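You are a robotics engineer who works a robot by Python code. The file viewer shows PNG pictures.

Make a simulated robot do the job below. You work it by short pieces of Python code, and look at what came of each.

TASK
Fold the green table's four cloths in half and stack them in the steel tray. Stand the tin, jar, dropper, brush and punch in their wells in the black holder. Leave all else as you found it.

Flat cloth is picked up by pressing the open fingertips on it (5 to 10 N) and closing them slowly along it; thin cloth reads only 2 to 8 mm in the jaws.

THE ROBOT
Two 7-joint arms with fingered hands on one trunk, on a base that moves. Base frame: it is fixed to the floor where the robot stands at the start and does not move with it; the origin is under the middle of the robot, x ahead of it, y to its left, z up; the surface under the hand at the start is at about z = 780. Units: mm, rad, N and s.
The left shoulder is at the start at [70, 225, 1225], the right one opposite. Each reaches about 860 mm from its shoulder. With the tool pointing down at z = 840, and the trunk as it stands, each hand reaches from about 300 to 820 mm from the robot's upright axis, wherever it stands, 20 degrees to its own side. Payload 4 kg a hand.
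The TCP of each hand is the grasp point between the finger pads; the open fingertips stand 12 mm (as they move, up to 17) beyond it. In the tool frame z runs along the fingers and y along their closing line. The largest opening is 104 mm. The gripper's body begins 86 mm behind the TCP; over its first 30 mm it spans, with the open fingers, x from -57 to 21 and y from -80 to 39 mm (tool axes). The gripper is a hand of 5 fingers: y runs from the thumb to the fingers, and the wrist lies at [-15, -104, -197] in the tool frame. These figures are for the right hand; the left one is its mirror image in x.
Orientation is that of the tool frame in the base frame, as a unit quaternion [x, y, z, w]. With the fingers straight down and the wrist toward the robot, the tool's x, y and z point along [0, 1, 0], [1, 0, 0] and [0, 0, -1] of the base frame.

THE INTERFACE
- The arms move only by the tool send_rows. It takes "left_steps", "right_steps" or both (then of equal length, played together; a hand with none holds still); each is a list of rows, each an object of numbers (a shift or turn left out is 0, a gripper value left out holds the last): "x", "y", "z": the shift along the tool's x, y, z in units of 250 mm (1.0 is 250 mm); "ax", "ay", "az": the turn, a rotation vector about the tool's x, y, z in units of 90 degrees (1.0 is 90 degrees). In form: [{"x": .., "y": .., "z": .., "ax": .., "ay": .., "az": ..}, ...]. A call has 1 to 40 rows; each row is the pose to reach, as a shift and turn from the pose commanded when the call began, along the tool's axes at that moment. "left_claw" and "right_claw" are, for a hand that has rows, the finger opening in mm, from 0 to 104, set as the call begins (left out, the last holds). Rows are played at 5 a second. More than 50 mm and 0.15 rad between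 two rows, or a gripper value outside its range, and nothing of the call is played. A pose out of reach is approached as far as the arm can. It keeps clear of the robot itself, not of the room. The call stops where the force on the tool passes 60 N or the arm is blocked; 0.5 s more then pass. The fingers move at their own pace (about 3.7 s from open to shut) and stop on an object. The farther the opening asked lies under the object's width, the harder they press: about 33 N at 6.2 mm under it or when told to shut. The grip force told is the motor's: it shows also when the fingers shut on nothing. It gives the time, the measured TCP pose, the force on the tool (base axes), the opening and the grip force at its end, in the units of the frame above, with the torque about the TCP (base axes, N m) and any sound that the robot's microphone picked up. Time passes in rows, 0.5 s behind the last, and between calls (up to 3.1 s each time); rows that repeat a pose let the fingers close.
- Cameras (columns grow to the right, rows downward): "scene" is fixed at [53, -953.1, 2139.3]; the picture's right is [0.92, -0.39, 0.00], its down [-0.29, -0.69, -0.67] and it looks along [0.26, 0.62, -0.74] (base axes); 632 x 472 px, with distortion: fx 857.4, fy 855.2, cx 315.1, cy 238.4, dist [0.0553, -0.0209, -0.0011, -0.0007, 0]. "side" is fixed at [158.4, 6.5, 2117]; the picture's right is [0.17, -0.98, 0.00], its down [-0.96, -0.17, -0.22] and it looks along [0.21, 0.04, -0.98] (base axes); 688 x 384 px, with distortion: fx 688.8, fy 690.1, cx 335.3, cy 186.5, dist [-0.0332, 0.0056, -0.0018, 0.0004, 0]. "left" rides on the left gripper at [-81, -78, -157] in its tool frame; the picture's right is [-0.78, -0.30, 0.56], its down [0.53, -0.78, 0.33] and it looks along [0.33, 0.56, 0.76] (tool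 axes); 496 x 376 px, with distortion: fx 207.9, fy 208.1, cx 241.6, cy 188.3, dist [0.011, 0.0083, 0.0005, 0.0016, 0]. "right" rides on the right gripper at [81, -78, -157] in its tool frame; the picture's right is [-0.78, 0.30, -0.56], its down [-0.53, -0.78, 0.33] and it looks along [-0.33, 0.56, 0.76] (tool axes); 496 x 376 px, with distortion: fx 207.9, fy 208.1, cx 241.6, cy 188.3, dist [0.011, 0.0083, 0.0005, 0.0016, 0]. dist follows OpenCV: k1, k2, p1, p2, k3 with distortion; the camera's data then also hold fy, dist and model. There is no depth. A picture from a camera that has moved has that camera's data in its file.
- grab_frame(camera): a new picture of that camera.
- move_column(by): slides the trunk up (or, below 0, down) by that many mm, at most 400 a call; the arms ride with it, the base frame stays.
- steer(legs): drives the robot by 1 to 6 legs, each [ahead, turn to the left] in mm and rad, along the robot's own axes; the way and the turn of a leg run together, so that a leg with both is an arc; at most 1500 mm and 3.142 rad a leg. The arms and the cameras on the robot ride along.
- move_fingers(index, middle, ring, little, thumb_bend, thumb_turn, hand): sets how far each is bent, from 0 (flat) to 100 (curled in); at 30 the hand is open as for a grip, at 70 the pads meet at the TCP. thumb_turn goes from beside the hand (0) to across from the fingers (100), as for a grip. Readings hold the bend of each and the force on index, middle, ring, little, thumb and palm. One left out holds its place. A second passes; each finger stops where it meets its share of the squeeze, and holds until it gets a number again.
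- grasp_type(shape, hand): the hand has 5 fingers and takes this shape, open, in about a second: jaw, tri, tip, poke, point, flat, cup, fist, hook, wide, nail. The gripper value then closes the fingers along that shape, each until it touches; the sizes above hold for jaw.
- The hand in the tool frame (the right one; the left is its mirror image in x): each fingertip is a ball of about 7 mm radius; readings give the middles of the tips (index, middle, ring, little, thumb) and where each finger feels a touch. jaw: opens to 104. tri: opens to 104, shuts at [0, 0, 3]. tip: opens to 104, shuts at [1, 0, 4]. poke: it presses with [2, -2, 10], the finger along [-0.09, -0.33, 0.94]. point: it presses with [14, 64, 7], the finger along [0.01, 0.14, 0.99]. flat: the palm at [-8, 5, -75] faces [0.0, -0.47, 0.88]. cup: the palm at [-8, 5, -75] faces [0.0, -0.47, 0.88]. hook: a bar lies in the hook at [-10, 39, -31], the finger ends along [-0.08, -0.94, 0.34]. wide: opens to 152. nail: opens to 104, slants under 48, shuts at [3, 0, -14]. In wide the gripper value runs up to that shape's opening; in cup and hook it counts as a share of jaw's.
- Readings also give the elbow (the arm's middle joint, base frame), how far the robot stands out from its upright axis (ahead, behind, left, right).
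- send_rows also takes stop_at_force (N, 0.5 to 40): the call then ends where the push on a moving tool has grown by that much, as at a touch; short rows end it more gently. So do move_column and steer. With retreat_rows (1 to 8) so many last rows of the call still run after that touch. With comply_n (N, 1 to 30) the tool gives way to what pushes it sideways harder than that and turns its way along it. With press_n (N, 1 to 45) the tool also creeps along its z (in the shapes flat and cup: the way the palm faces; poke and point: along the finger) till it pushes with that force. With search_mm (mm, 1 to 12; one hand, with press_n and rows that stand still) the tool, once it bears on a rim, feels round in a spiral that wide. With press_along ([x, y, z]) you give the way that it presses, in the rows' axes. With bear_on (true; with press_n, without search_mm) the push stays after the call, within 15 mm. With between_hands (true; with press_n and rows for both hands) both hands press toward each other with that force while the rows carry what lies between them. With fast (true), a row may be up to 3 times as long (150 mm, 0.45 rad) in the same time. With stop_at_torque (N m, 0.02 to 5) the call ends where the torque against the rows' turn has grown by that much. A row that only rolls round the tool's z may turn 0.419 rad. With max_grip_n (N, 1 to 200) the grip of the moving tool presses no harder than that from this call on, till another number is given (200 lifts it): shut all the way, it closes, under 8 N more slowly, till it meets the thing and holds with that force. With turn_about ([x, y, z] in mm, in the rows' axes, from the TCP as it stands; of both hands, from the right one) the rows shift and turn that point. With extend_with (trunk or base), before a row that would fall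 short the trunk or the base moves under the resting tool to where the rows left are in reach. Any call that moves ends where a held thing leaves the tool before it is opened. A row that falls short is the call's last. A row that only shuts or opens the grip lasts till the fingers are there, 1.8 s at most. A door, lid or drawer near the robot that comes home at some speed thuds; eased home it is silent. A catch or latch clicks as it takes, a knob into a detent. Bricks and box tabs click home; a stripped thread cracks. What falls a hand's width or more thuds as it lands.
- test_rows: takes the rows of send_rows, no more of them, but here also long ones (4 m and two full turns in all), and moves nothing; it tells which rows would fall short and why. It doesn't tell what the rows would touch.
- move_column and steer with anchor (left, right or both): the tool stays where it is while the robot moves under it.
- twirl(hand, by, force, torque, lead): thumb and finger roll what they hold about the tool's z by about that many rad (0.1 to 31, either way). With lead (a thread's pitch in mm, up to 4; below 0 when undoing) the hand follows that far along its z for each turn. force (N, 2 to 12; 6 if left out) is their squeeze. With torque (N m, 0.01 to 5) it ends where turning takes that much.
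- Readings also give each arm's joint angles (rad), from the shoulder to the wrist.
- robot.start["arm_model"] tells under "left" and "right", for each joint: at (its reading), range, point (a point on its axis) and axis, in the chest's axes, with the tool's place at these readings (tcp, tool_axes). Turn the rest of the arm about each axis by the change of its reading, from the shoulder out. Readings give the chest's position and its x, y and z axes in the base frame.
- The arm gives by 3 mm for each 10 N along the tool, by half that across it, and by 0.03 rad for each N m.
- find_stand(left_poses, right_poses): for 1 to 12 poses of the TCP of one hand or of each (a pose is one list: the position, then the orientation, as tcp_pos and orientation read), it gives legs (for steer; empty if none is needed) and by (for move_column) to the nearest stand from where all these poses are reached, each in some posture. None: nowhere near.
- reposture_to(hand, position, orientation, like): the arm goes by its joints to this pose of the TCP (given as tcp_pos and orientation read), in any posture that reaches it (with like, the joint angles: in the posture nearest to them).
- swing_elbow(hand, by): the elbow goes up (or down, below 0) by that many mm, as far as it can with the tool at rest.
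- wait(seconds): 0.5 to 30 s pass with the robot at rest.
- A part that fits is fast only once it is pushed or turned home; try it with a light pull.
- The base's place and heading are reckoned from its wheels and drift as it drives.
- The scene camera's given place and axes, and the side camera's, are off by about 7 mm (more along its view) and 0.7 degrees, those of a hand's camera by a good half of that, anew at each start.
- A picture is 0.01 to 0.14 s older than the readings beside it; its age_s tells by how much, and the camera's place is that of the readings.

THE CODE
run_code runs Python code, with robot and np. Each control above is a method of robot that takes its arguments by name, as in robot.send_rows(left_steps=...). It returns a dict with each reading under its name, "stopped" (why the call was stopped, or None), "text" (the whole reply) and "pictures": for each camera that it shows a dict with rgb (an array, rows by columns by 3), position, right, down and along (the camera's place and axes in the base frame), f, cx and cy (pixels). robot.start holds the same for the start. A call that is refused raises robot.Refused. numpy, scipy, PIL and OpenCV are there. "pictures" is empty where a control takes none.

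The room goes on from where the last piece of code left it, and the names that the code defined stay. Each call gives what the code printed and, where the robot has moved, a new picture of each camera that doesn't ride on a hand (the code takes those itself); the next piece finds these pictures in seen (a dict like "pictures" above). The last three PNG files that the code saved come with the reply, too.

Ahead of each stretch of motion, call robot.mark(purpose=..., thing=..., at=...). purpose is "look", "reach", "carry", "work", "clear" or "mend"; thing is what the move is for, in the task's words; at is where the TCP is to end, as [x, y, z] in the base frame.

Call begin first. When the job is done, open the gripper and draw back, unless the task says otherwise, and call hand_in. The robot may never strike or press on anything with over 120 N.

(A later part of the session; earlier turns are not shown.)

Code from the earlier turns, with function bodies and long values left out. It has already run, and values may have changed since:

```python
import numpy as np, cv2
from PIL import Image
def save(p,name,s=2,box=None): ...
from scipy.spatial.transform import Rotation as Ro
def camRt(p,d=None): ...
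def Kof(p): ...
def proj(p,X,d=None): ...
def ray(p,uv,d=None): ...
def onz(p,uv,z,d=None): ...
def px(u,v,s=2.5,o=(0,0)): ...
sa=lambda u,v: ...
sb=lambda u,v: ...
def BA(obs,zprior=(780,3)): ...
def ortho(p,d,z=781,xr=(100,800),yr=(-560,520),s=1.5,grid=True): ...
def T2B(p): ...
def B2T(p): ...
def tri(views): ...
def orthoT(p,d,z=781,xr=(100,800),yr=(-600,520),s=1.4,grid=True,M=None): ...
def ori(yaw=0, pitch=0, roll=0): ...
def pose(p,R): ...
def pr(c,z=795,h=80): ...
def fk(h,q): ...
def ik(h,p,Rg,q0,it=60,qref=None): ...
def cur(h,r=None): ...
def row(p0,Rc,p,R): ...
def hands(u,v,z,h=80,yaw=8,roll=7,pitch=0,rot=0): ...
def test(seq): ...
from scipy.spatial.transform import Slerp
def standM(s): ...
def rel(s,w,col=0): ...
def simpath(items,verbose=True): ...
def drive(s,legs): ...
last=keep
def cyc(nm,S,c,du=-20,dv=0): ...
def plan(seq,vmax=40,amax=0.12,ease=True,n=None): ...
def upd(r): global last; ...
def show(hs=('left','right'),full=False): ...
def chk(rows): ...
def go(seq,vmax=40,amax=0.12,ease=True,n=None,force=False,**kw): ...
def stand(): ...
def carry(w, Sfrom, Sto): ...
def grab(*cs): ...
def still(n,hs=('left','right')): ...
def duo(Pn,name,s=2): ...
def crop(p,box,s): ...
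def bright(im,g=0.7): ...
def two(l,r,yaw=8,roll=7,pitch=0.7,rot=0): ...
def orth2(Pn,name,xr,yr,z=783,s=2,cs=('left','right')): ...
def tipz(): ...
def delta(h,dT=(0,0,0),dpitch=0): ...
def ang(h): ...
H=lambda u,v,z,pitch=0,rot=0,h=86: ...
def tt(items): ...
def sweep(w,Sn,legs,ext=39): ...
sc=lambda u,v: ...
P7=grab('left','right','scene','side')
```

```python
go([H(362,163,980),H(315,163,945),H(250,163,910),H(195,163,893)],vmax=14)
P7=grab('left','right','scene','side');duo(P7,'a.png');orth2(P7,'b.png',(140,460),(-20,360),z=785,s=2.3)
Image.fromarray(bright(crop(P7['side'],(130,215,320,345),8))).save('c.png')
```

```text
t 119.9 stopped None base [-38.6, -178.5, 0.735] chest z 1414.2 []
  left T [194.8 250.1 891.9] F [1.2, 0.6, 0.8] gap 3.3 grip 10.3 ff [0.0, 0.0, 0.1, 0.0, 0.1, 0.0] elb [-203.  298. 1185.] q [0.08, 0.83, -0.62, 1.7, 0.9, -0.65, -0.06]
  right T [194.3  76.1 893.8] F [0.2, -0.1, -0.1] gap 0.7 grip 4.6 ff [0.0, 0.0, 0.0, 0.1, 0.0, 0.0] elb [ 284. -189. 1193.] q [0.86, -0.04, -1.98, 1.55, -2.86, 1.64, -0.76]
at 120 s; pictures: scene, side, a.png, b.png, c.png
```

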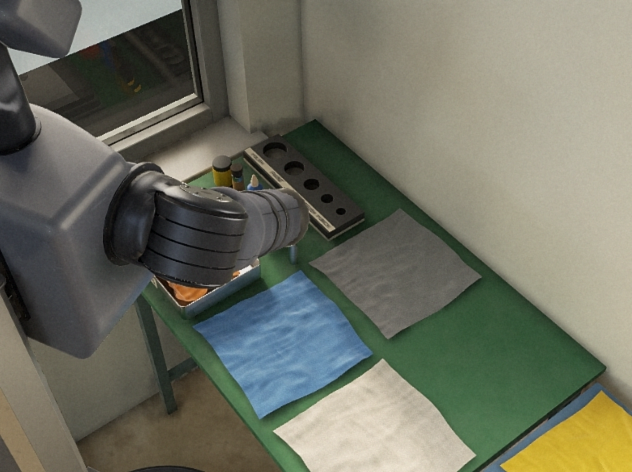

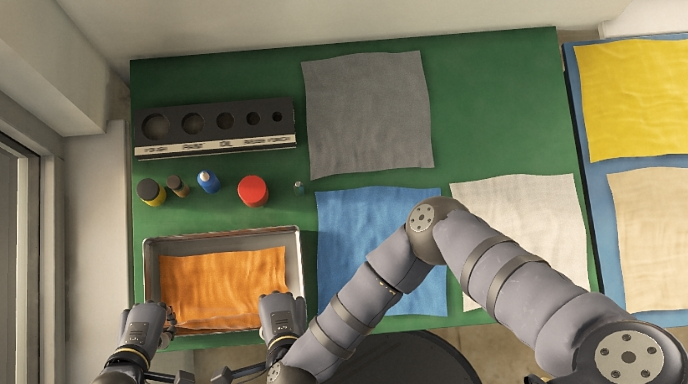

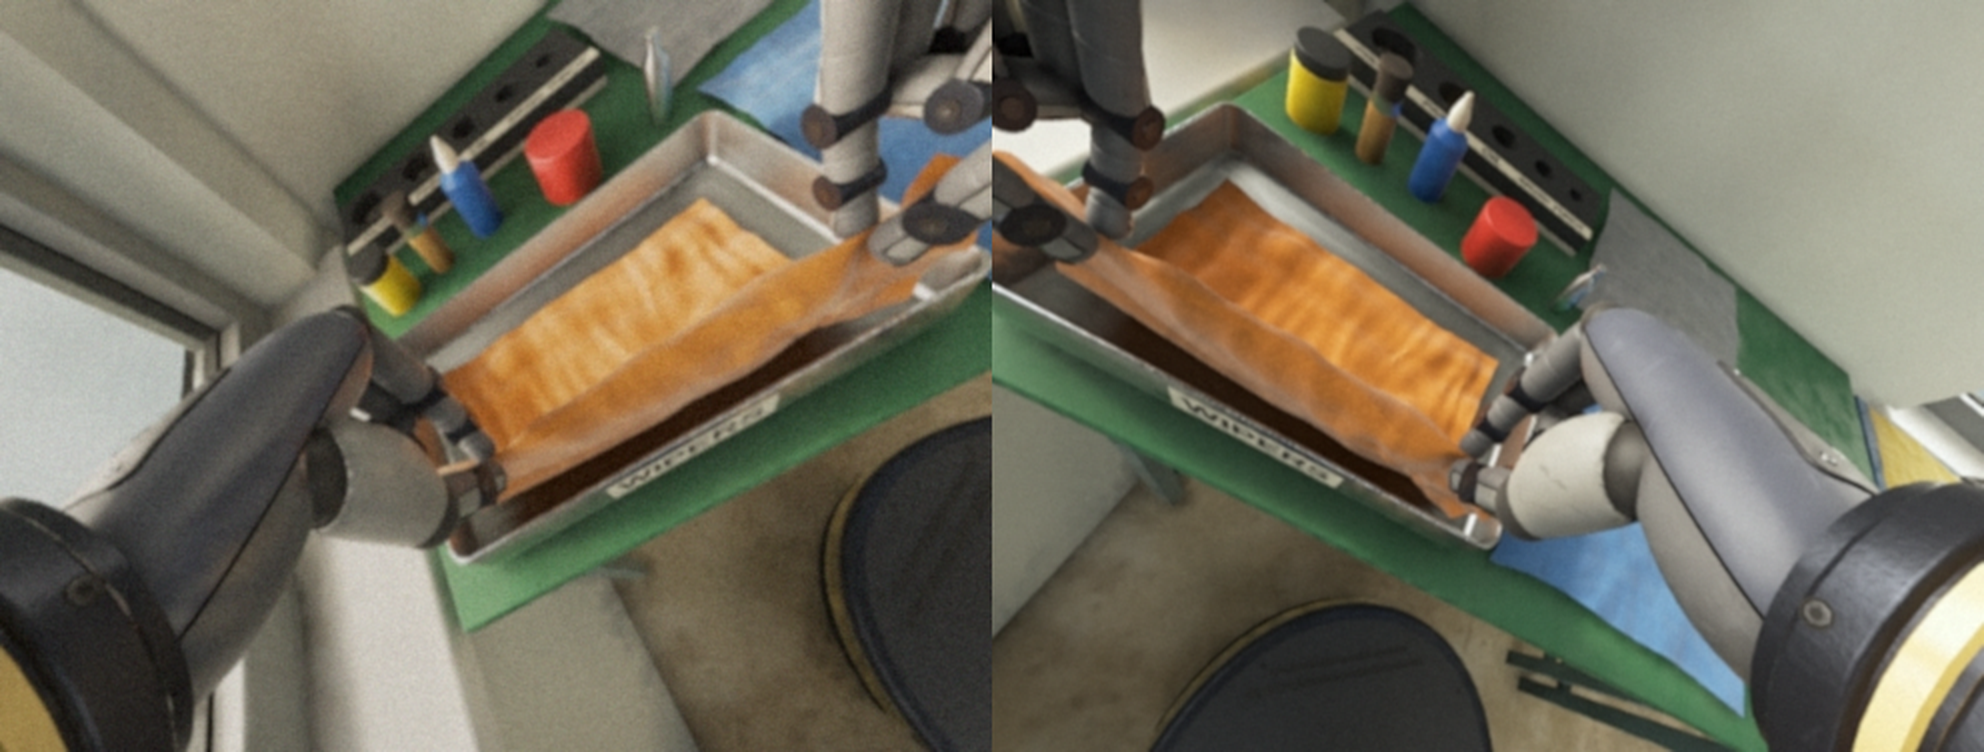

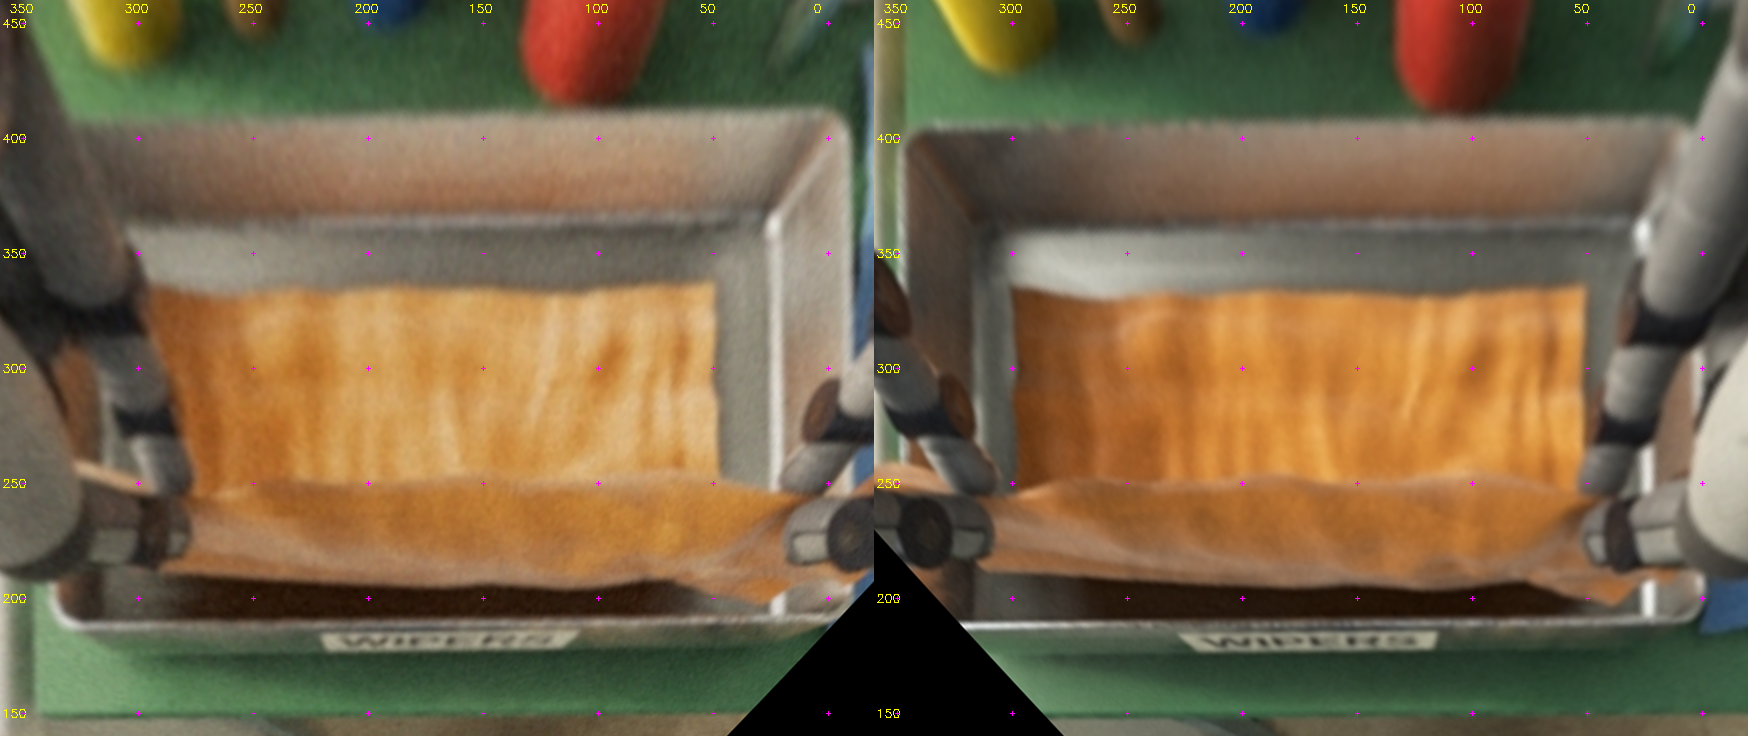

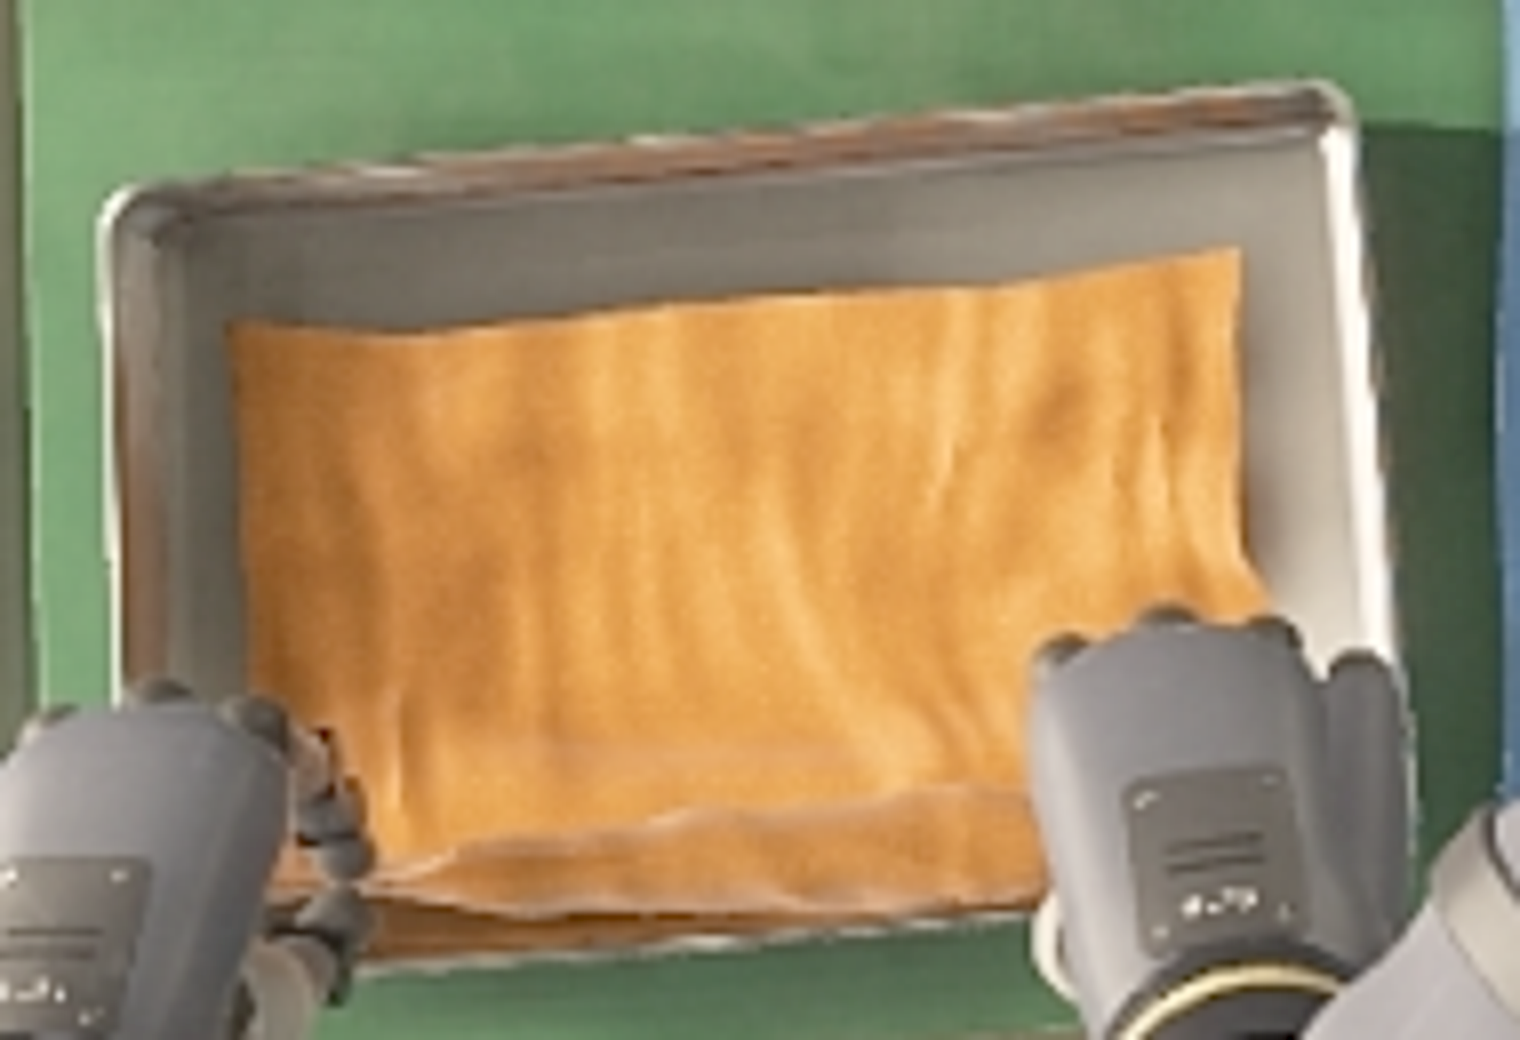

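```python
robot.mark(purpose='work',thing='orange cloth',at=[float(a) for a in H(314,172,801)['right'][0]])
go([H(203,165,868),H(225,167,862),H(265,170,856),H(300,172,830),H(314,172,801)],vmax=16)
robot.mark(purpose='clear',thing='orange cloth',at=[float(a) for a in H(310,172,900)['right'][0]])
r=upd(robot.send_rows(**still(1),left_claw=26,right_claw=26));show()
go([H(316,172,825),H(305,165,900)],vmax=25)
P7=grab('left','right','scene','side');duo(P7,'a.png');orth2(P7,'b.png',(140,460),(-20,360),z=788,s=2.3)
```

```text
t 123.2 stopped None base [-38.6, -178.5, 0.735] chest z 1414.6 []
  left T [314.1 257.6 800.9] F [0.8, -0.5, 1.8] gap 3.3 grip 10.2 ff [0.0, 0.0, 0.0, 0.0, 0.0, 0.0] elb [ -57.  246. 1142.] q [0.43, 0.42, -0.75, 0.97, 1.11, -0.55, -0.48]
  right T [313.9  87.3 800.7] F [0.8, -0.1, 0.2] gap 0.7 grip 4.5 ff [0.1, 0.0, 0.1, 0.1, 0.1, 0.0] elb [ 279. -189. 1190.] q [0.85, -0.04, -2.04, 1.04, -2.84, 1.15, -0.84]
t 124.3 stopped None base [-38.6, -178.5, 0.735] chest z 1414.6 []
  left T [313.9 258.1 801.1] F [0.9, -0.5, 1.3] gap 27.1 grip 0.1 ff [0.0, 0.1, 0.0, 0.1, 0.0, 0.0] elb [ -57.  246. 1142.] q [0.43, 0.43, -0.75, 0.97, 1.1, -0.55, -0.48]
  right T [314.   87.2 801. ] F [0.8, -0.1, 0.3] gap 27.7 grip 0.1 ff [0.0, 0.0, 0.1, 0.0, 0.0, 0.0] elb [ 279. -190. 1190.] q [0.85, -0.04, -2.04, 1.04, -2.84, 1.15, -0.84]
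t 126.1 stopped None base [-38.6, -178.5, 0.735] chest z 1414.1 []
  left T [305.3 250.6 900.1] F [2.1, -0.5, -1.5] gap 27.4 grip 0.1 ff [0.1, 0.1, 0.0, 0.1, 0.1, 0.0] elb [ -99.  282. 1160.] q [0.38, 0.6, -0.7, 1.43, 0.88, -0.78, -0.09]
  right T [305.3  78.7 900.1] F [-0.1, -0.6, -0.8] gap 28.1 grip 0.0 ff [0.0, 0.1, 0.0, 0.1, 0.1, 0.0] elb [ 331. -212. 1232.] q [1.01, 0.09, -1.96, 1.49, -2.77, 1.42, -0.86]
at 126 s; pictures: scene, side, a.png, b.png
```

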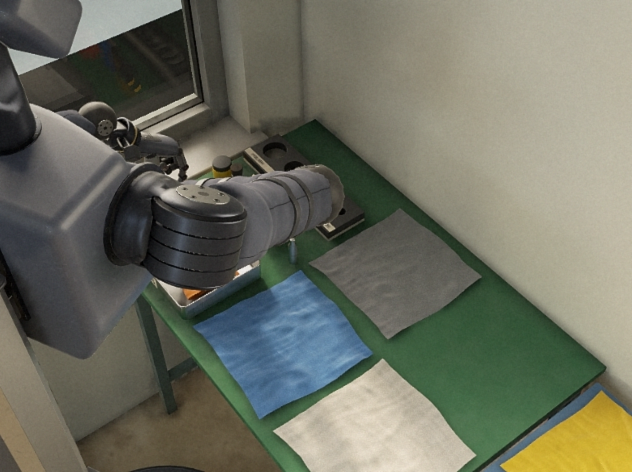

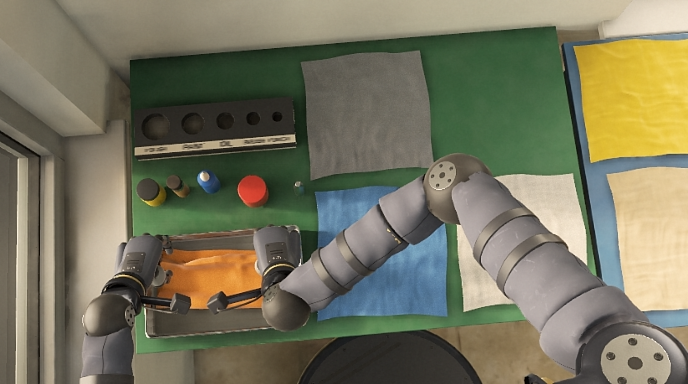

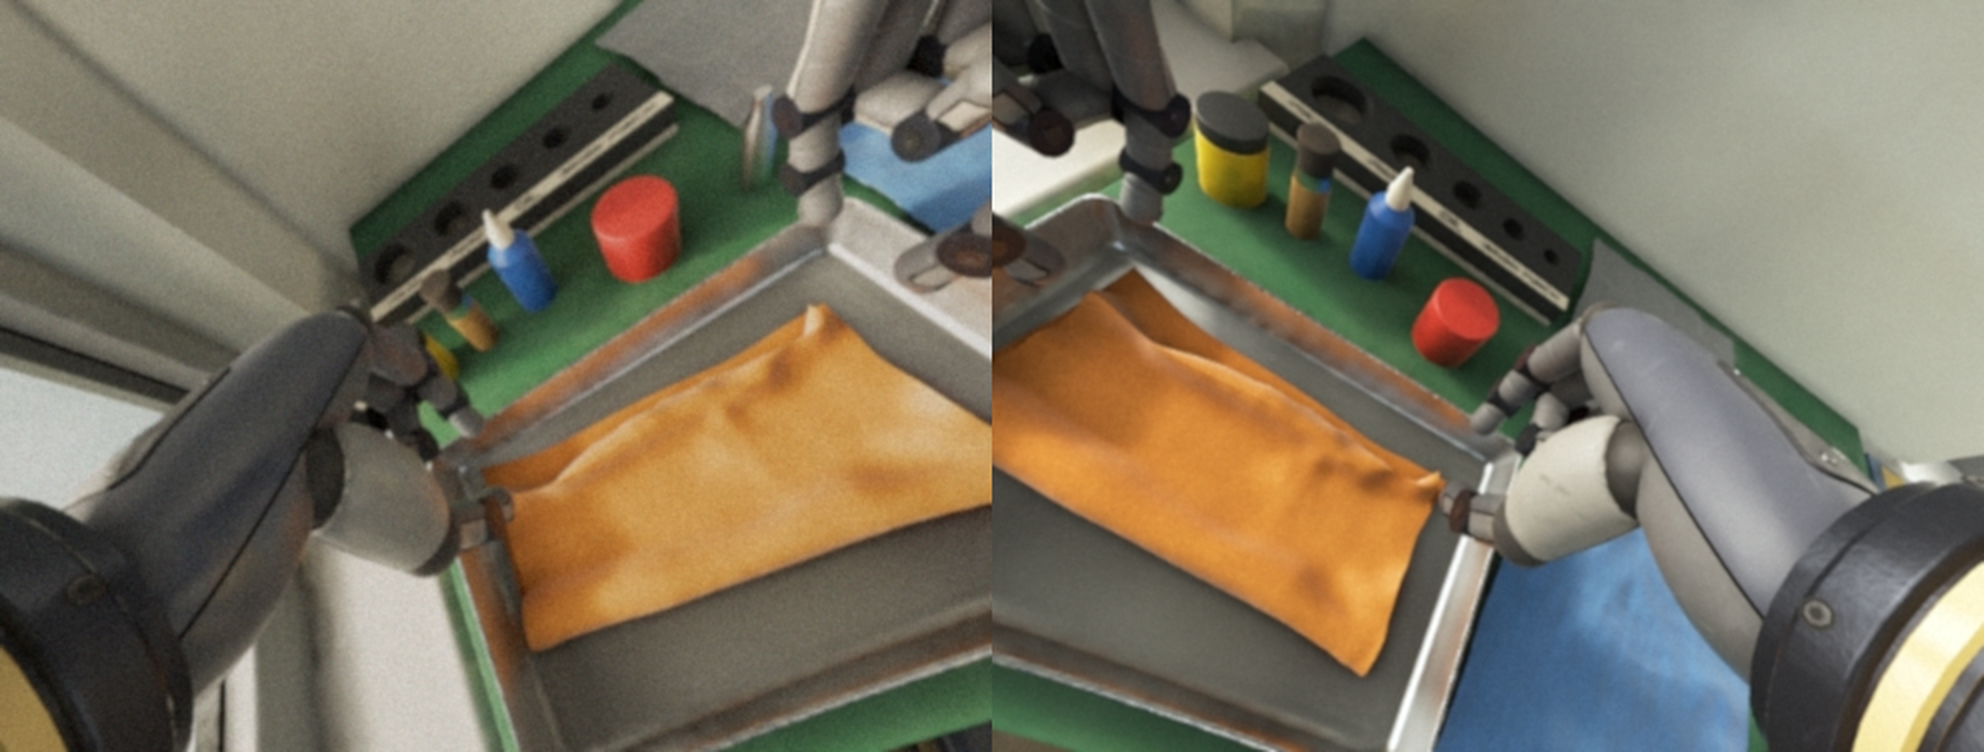

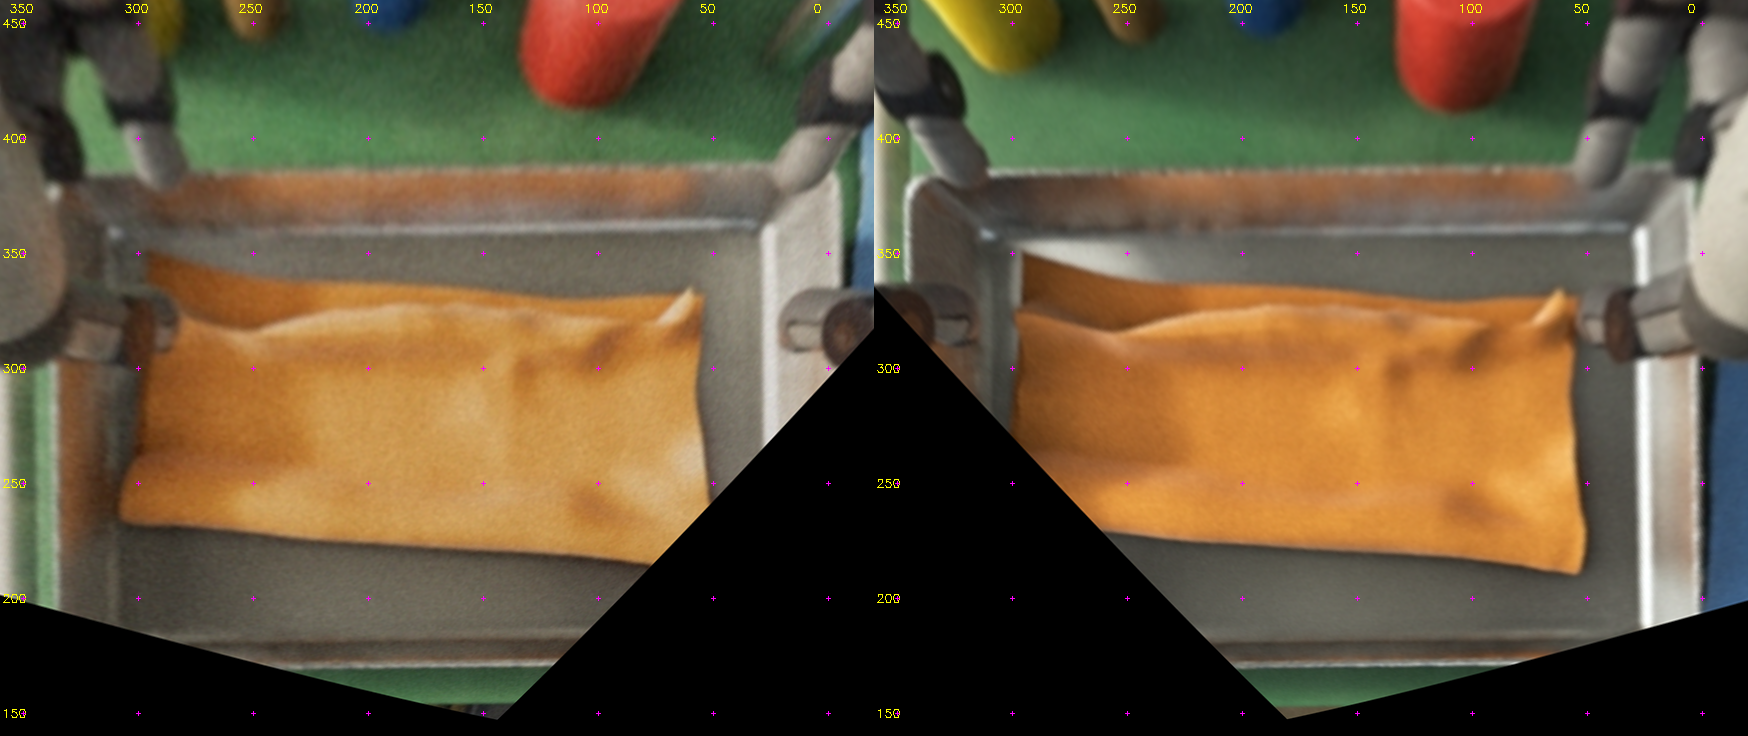

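```python
Image.fromarray(bright(crop(P7['right'],(0,110,170,240),9),0.6)).save('a.png')
Image.fromarray(bright(crop(P7['left'],(220,190,340,330),8),0.6)).save('b.png')
Image.fromarray(bright(crop(P7['side'],(130,215,320,345),8))).save('c.png')
```

```text
at 126 s; pictures: a.png, b.png, c.png
```

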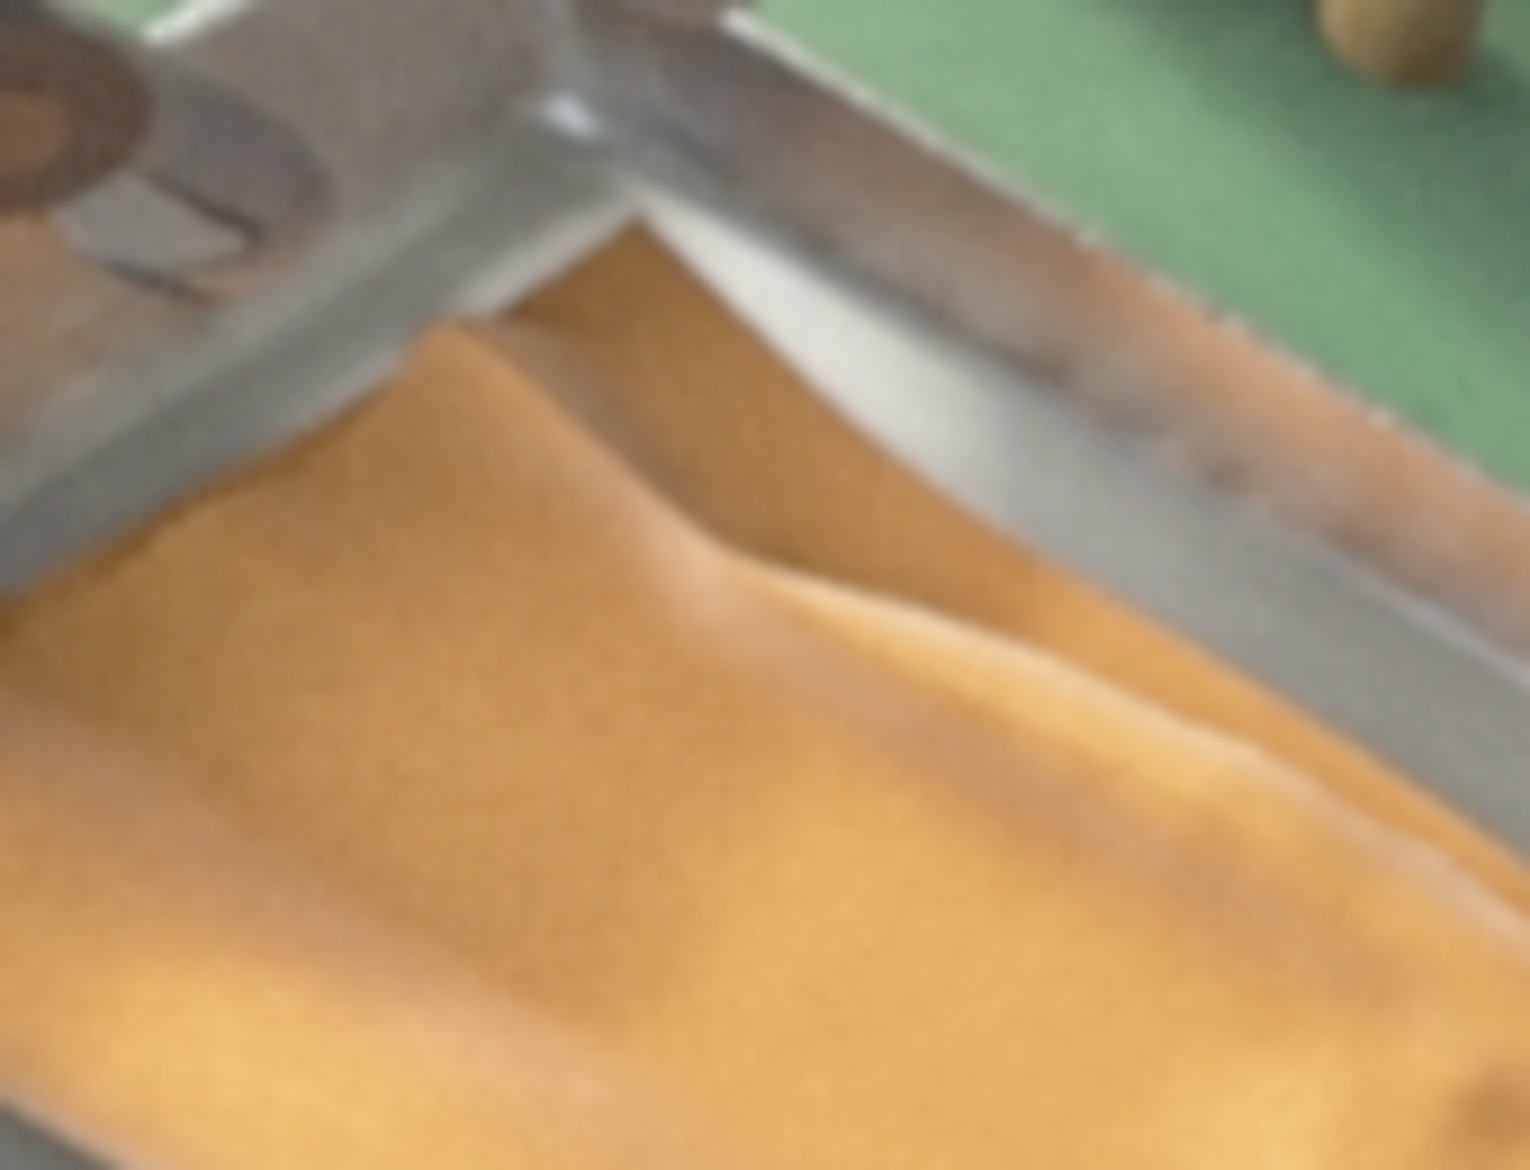

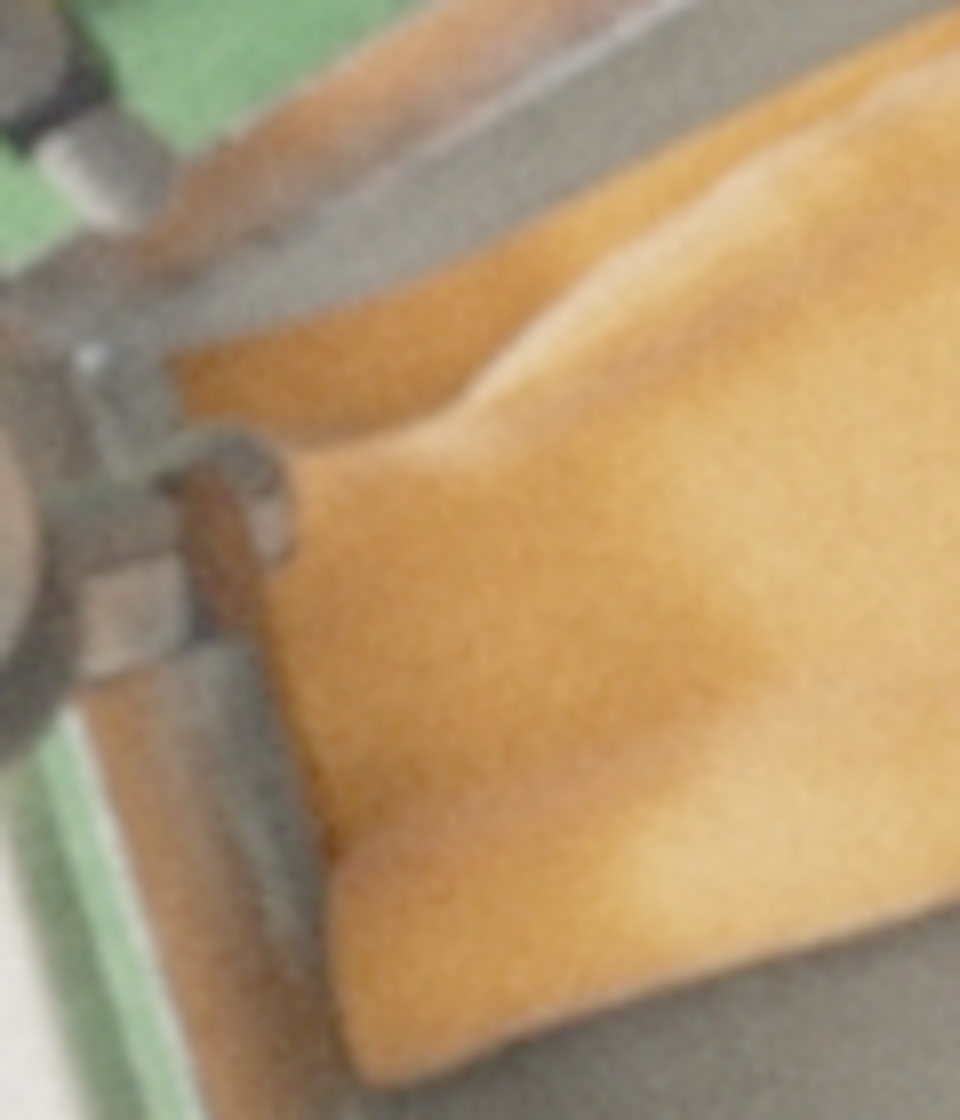

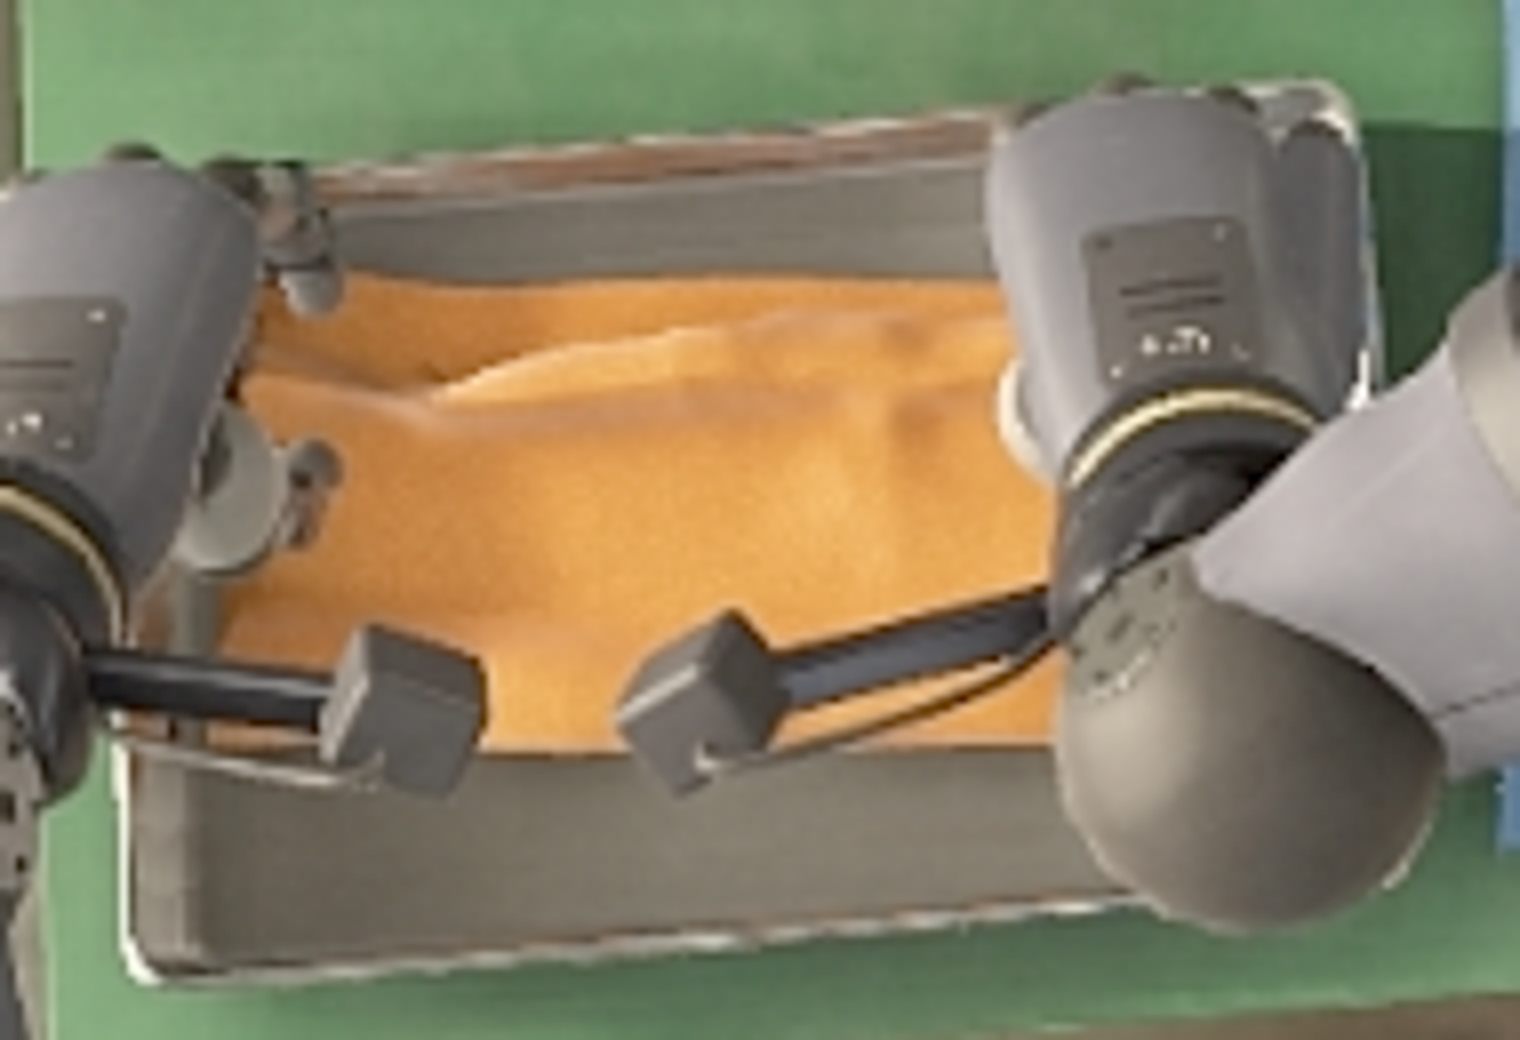

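```python
Sn=stand()
def cyc2(nm,S,St,c,rot,col,up=(0,0)):
    return [(nm+'hov',S,H(c[0],c[1],880,rot=rot),col),(nm+'pick',S,H(c[0]+3,c[1],792,rot=rot),col),(nm+'pin',S,H(c[0]-16,c[1],792,rot=rot),col),(nm+'up',S,H(c[0]+up[0],c[1]+up[1],945,rot=rot),col),
     ('trayhov',St,H(380,170,945),col),('tray1',St,H(380,170,905),col),('tray1b',St,H(300,170,870),col),('tray2',St,H(228,170,805,pitch=8),col),('tray3',St,H(250,170,890),col)]
A=cyc2('b',Sn,Sn,(305,-134),-4,190);simpath(A);tt(A)
Sw=(Sn[0],Sn[1],-22)
B=cyc2('w',Sw,Sn,(306,-410),-1,190);simpath(B);tt(B)
for hd in [0,8,15]:
  for col in [60,100]:
    print(hd,col);tt(cyc2('g',(Sn[0],Sn[1],hd),Sn,(592,-137),0,col,up=(-120,0)))
```

```text
bhov       | l e0 elb[ -74.  122. 1092.] q[ 0.2  0.1 -0.9  1.6  0.1 -0.9  0.4] | r e20 elb[ 391. -334. 1299.] q[ 1.2  0.5 -2.5  2.  -2.8  1.4 -0.3]
bpick      | l e0 elb[ -59.  105. 1092.] q[ 0.2  0.1 -0.9  1.2  0.1 -0.6  0.3] | r e21 elb[ 363. -310. 1243.] q[ 1.   0.4 -2.5  1.7 -2.8  1.3 -0.3]
bpin       | l e0 elb[ -78.  108. 1089.] q[ 0.1  0.1 -0.9  1.3  0.1 -0.6  0.4] | r e23 elb[ 358. -304. 1235.] q[ 1.   0.3 -2.5  1.7 -2.8  1.3 -0.2]
bup        | l e0 elb[ -69.  128. 1094.] q[ 0.2  0.1 -0.9  1.8  0.1 -1.1  0.4] | r e16 elb[ 402. -360. 1341.] q[ 1.4  0.6 -2.5  2.3 -2.8  1.5 -0.4]
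trayhov    | l e0 elb[ -30.  262. 1163.] q[ 0.5  0.4 -0.6  1.3  0.9 -0.9 -0.2] | r e0 elb[ 365. -177. 1344.] q[ 1.4  0.  -2.3  1.5 -2.4  1.2 -0.7]
tray1      | l e0 elb[ -23.  250. 1156.] q[ 0.5  0.4 -0.6  1.1  0.9 -0.8 -0.3] | r e0 elb[ 353. -171. 1314.] q[ 1.3 -0.  -2.3  1.3 -2.5  1.1 -0.7]
tray1b     | l e0 elb[ -99.  257. 1143.] q[ 0.3  0.5 -0.6  1.3  0.9 -0.8 -0.3] | r e0 elb[ 321. -149. 1278.] q[ 1.2 -0.1 -2.3  1.4 -2.5  1.2 -0.6]
tray2      | l e0 elb[-163.  248. 1139.] q[ 0.1  0.6 -0.6  1.3  1.3 -0.4 -0.7] | r e0 elb[ 237. -125. 1208.] q[ 0.9 -0.3 -2.5  1.1 -2.7  1.4 -0.5]
tray3      | l e0 elb[-154.  271. 1154.] q[ 0.2  0.7 -0.5  1.5  0.9 -0.8 -0.2] | r e0 elb[ 312. -138. 1279.] q[ 1.2 -0.2 -2.3  1.5 -2.5  1.4 -0.5]
['right hand would fall short: row 1, 2, 3, 4, 5 (row 1: joint 3, 5 at its end (1 is at the shoulder); short by 98.0 mm and 0.035 rad; another posture of the arm reaches the last pose; with extend_with the robot looks for a place from which the rows are in reach']
whov       | l e0 elb[  48.  -11. 1086.] q[-0.1 -0.1 -0.7  1.6 -0.6 -1.2  1.1] | r e0 elb[ -64. -643. 1197.] q[ 0.5  0.8 -1.2  1.6 -2.6  0.6 -2.5]
wpick      | l e0 elb[  63.  -23. 1087.] q[-0.  -0.1 -0.6  1.3 -0.7 -0.9  1.3] | r e0 elb[ -39. -606. 1166.] q[ 0.5  0.6 -1.2  1.2 -2.6  0.4 -2.6]
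wpin       | l e0 elb[  50.  -20. 1087.] q[-0.  -0.1 -0.7  1.3 -0.7 -0.9  1.3] | r e0 elb[ -58. -610. 1166.] q[ 0.4  0.6 -1.2  1.3 -2.6  0.4 -2.6]
wup        | l e0 elb[  45.  -18. 1087.] q[-0.1 -0.1 -0.7  1.8 -0.6 -1.3  1. ] | r e0 elb[ -71. -663. 1221.] q[ 0.6  0.8 -1.1  1.8 -2.5  0.7 -2.5]
trayhov    | l e0 elb[ -29.  251. 1155.] q[ 0.5  0.4 -0.5  1.3  0.8 -1.  -0.2] | r e0 elb[ 338. -254. 1221.] q[ 0.9  0.2 -1.6  1.5 -2.8  1.4 -1.2]
tray1      | l e0 elb[ -23.  240. 1150.] q[ 0.5  0.4 -0.6  1.1  0.8 -0.9 -0.3] | r e0 elb[ 331. -243. 1217.] q[ 0.9  0.2 -1.7  1.3 -2.8  1.3 -1.1]
tray1b     | l e0 elb[ -99.  245. 1135.] q[ 0.3  0.5 -0.5  1.3  0.9 -0.8 -0.3] | r e0 elb[ 310. -212. 1207.] q[ 0.9  0.1 -1.9  1.4 -2.8  1.4 -0.9]
tray2      | l e0 elb[-165.  234. 1131.] q[ 0.1  0.6 -0.5  1.3  1.2 -0.5 -0.7] | r e0 elb[ 238. -152. 1185.] q[ 0.8 -0.2 -2.3  1.1 -2.8  1.4 -0.6]
tray3      | l e0 elb[-154.  257. 1144.] q[ 0.1  0.6 -0.5  1.5  0.9 -0.8 -0.2] | r e0 elb[ 313. -171. 1241.] q[ 1.  -0.1 -2.1  1.5 -2.7  1.5 -0.7]
['right hand would fall short: row 1, 2, 3, 4, 5 (row 1: joint 3, 5 at its end (1 is at the shoulder); short by 111.0 mm and 0.454 rad; another posture of the arm reaches the last pose; with extend_with the robot looks for a place from which the rows are in reac']
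0 60
['every row is in reach']
0 100
['every row is in reach']
8 60
['every row is in reach']
8 100
['every row is in reach']
15 60
['left hand would fall short: row 2 (row 2: the arm is stretched; short by 10.0 mm and 0.0 rad; another posture of the arm reaches the last pose; with extend_with the robot looks for a place from which the rows are in reach)']
15 100
['left hand would fall short: row 2, 3 (row 2: the arm is stretched; short by 47.0 mm and 0.0 rad; another posture of the arm reaches the last pose; with extend_with the robot looks for a place from which the rows are in reach)']
at 126 s; pictures: scene, side
```

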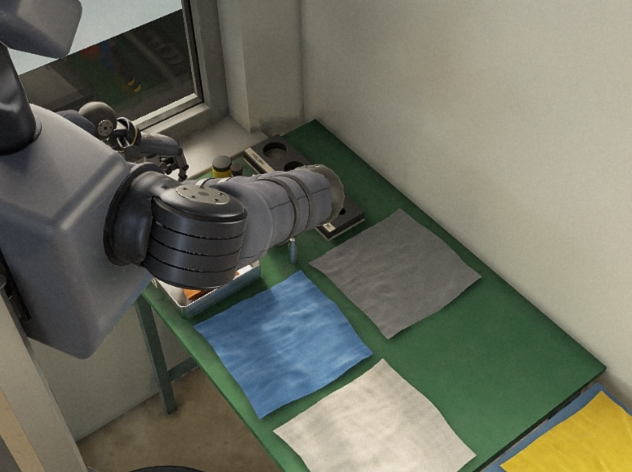

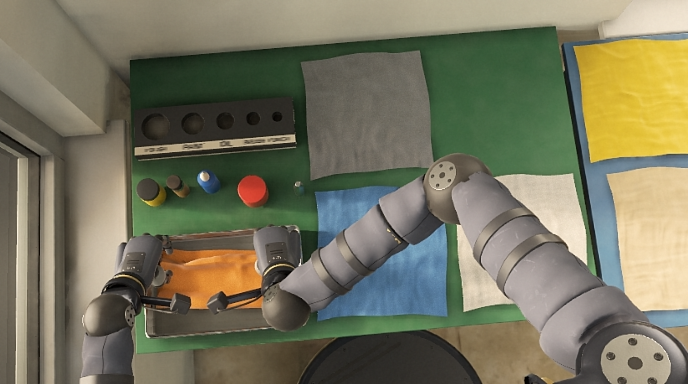

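```python
def tts(items):
    Sn=stand();c0=last['chest position'][2]-1224.5
    seq=[{h:(p-[0,0,c-c0],R) for h,(p,R) in carry(w,Sn,s).items()} for _,s,w,c in items]
    r=test(seq);return [l[:130] for l in r['text'].split('\n') if 'fingertips' not in l]
for col in [0,60]:
    pre=[('now',Sn,{h:(cur(h)[0],cur(h)[1]) for h in ['left','right']},190)]
    for hd in [-8,-15,-22]:
        print('blue',col,hd,tts(cyc2('b',(Sn[0],Sn[1],hd),Sn,(305,-134),-4,col,up=(25,0))))
    for hd in [-25,-33,-40]:
        print('white',col,hd,tts(cyc2('w',(Sn[0],Sn[1],hd),Sn,(306,-410),-1,col)))
```

```text
blue 0 -8 ['every row is in reach']
blue 0 -15 ['left hand would fall short: row 1, 4 (row 1: joint 4 at its end (1 is at the shoulder); short by 8.0 mm and 0.017 rad; another pos']
blue 0 -22 ['left hand would fall short: row 1, 4, 5 (row 1: joint 4 at its end (1 is at the shoulder); short by 27.0 mm and 0.07 rad; another ']
white 0 -25 ['every row is in reach']
white 0 -33 ['every row is in reach']
white 0 -40 ['every row is in reach']
blue 60 -8 ['right hand would fall short: row 3 (row 3: joint 3, 5 at its end (1 is at the shoulder); short by 10.0 mm and 0.017 rad; another p']
blue 60 -15 ['every row is in reach']
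blue 60 -22 ['left hand would fall short: row 4 (row 4: joint 4 at its end (1 is at the shoulder); short by 24.0 mm and 0.0 rad; another posture']
white 60 -25 ['every row is in reach']
white 60 -33 ['every row is in reach']
white 60 -40 ['every row is in reach']
at 126 s; pictures: scene, side
```

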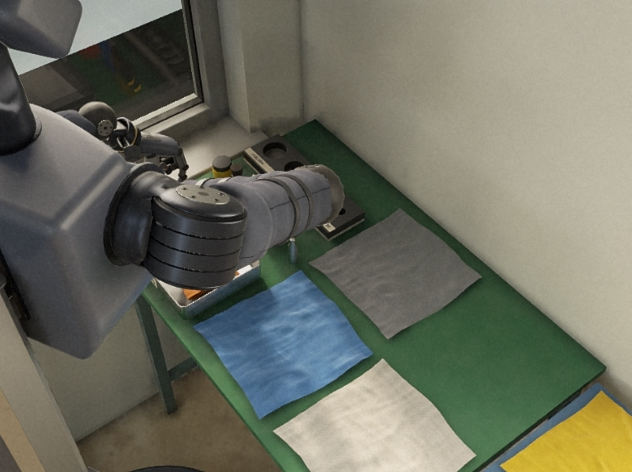

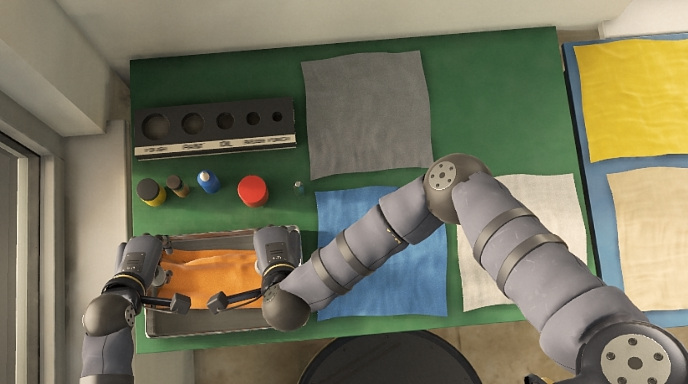

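```python
Sn=stand();Sg=(Sn[0],Sn[1],3.0)
robot.mark(purpose='reach',thing='grey cloth',at=[float(a) for a in H(594,-137,793)['right'][0]])
w=carry(H(575,-137,1020),Sn,Sg)
mid={h:(0.6*cur(h)[0]+0.4*w[h][0]+[0,0,25],Slerp([0,1],Ro.from_matrix([cur(h)[1],w[h][1]]))(0.4).as_matrix()) for h in w}
go([mid,w],vmax=40,left_claw=40,right_claw=40)
r=upd(robot.steer(legs=[[0.0,float(np.radians(Sg[2]-Sn[2]))]]));print(np.array(stand()))
r=upd(robot.move_column(by=-130));show()
P8=grab('left','right','side');duo(P8,'a.png');orth2(P8,'b.png',(420,760),(-320,60),z=783,s=2.3)
Image.fromarray(bright(crop(P8['side'],(130,215,320,345),6))).save('c.png')
```

```text
t 128.6 stopped None base [-38.6, -178.5, 0.735] chest z 1414.1 []
  left T [ 472.3  207.6 1020.8] F [0.5, -0.6, 1.2] gap 38.0 grip 0.1 ff [0.0, 0.0, 0.1, 0.0, 0.1, 0.0] elb [  53.  223. 1179.] q [0.72, 0.2, -0.68, 1.25, 0.37, -1.11, 0.52]
  right T [ 543.4   51.5 1019.6] F [-0.2, 2.2, 1.3] gap 41.2 grip 0.0 ff [0.0, 0.1, 0.0, 0.0, 0.1, 0.0] elb [ 404. -299. 1356.] q [1.4, 0.44, -1.95, 1.33, -2.3, 0.73, -1.74]
[ -84.5 -160.5    2.1]
t 132.9 stopped None base [-39.9, -176.9, 0.299] chest z 1284.3 []
  left T [575.4 -59.  892.1] F [0.4, 1.3, 0.7] gap 38.0 grip 0.1 ff [0.0, 0.0, 0.0, 0.0, 0.1, 0.0] elb [ 201.  130. 1050.] q [0.72, 0.2, -0.68, 1.25, 0.37, -1.11, 0.52]
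  right T [ 574.  -230.8  889.7] F [-0.5, 1.2, -1.5] gap 41.2 grip 0.1 ff [0.0, 0.0, 0.1, 0.0, 0.1, 0.0] elb [ 301. -491. 1226.] q [1.4, 0.44, -1.95, 1.33, -2.31, 0.73, -1.73]
at 133 s; pictures: scene, side, a.png, b.png, c.png
```

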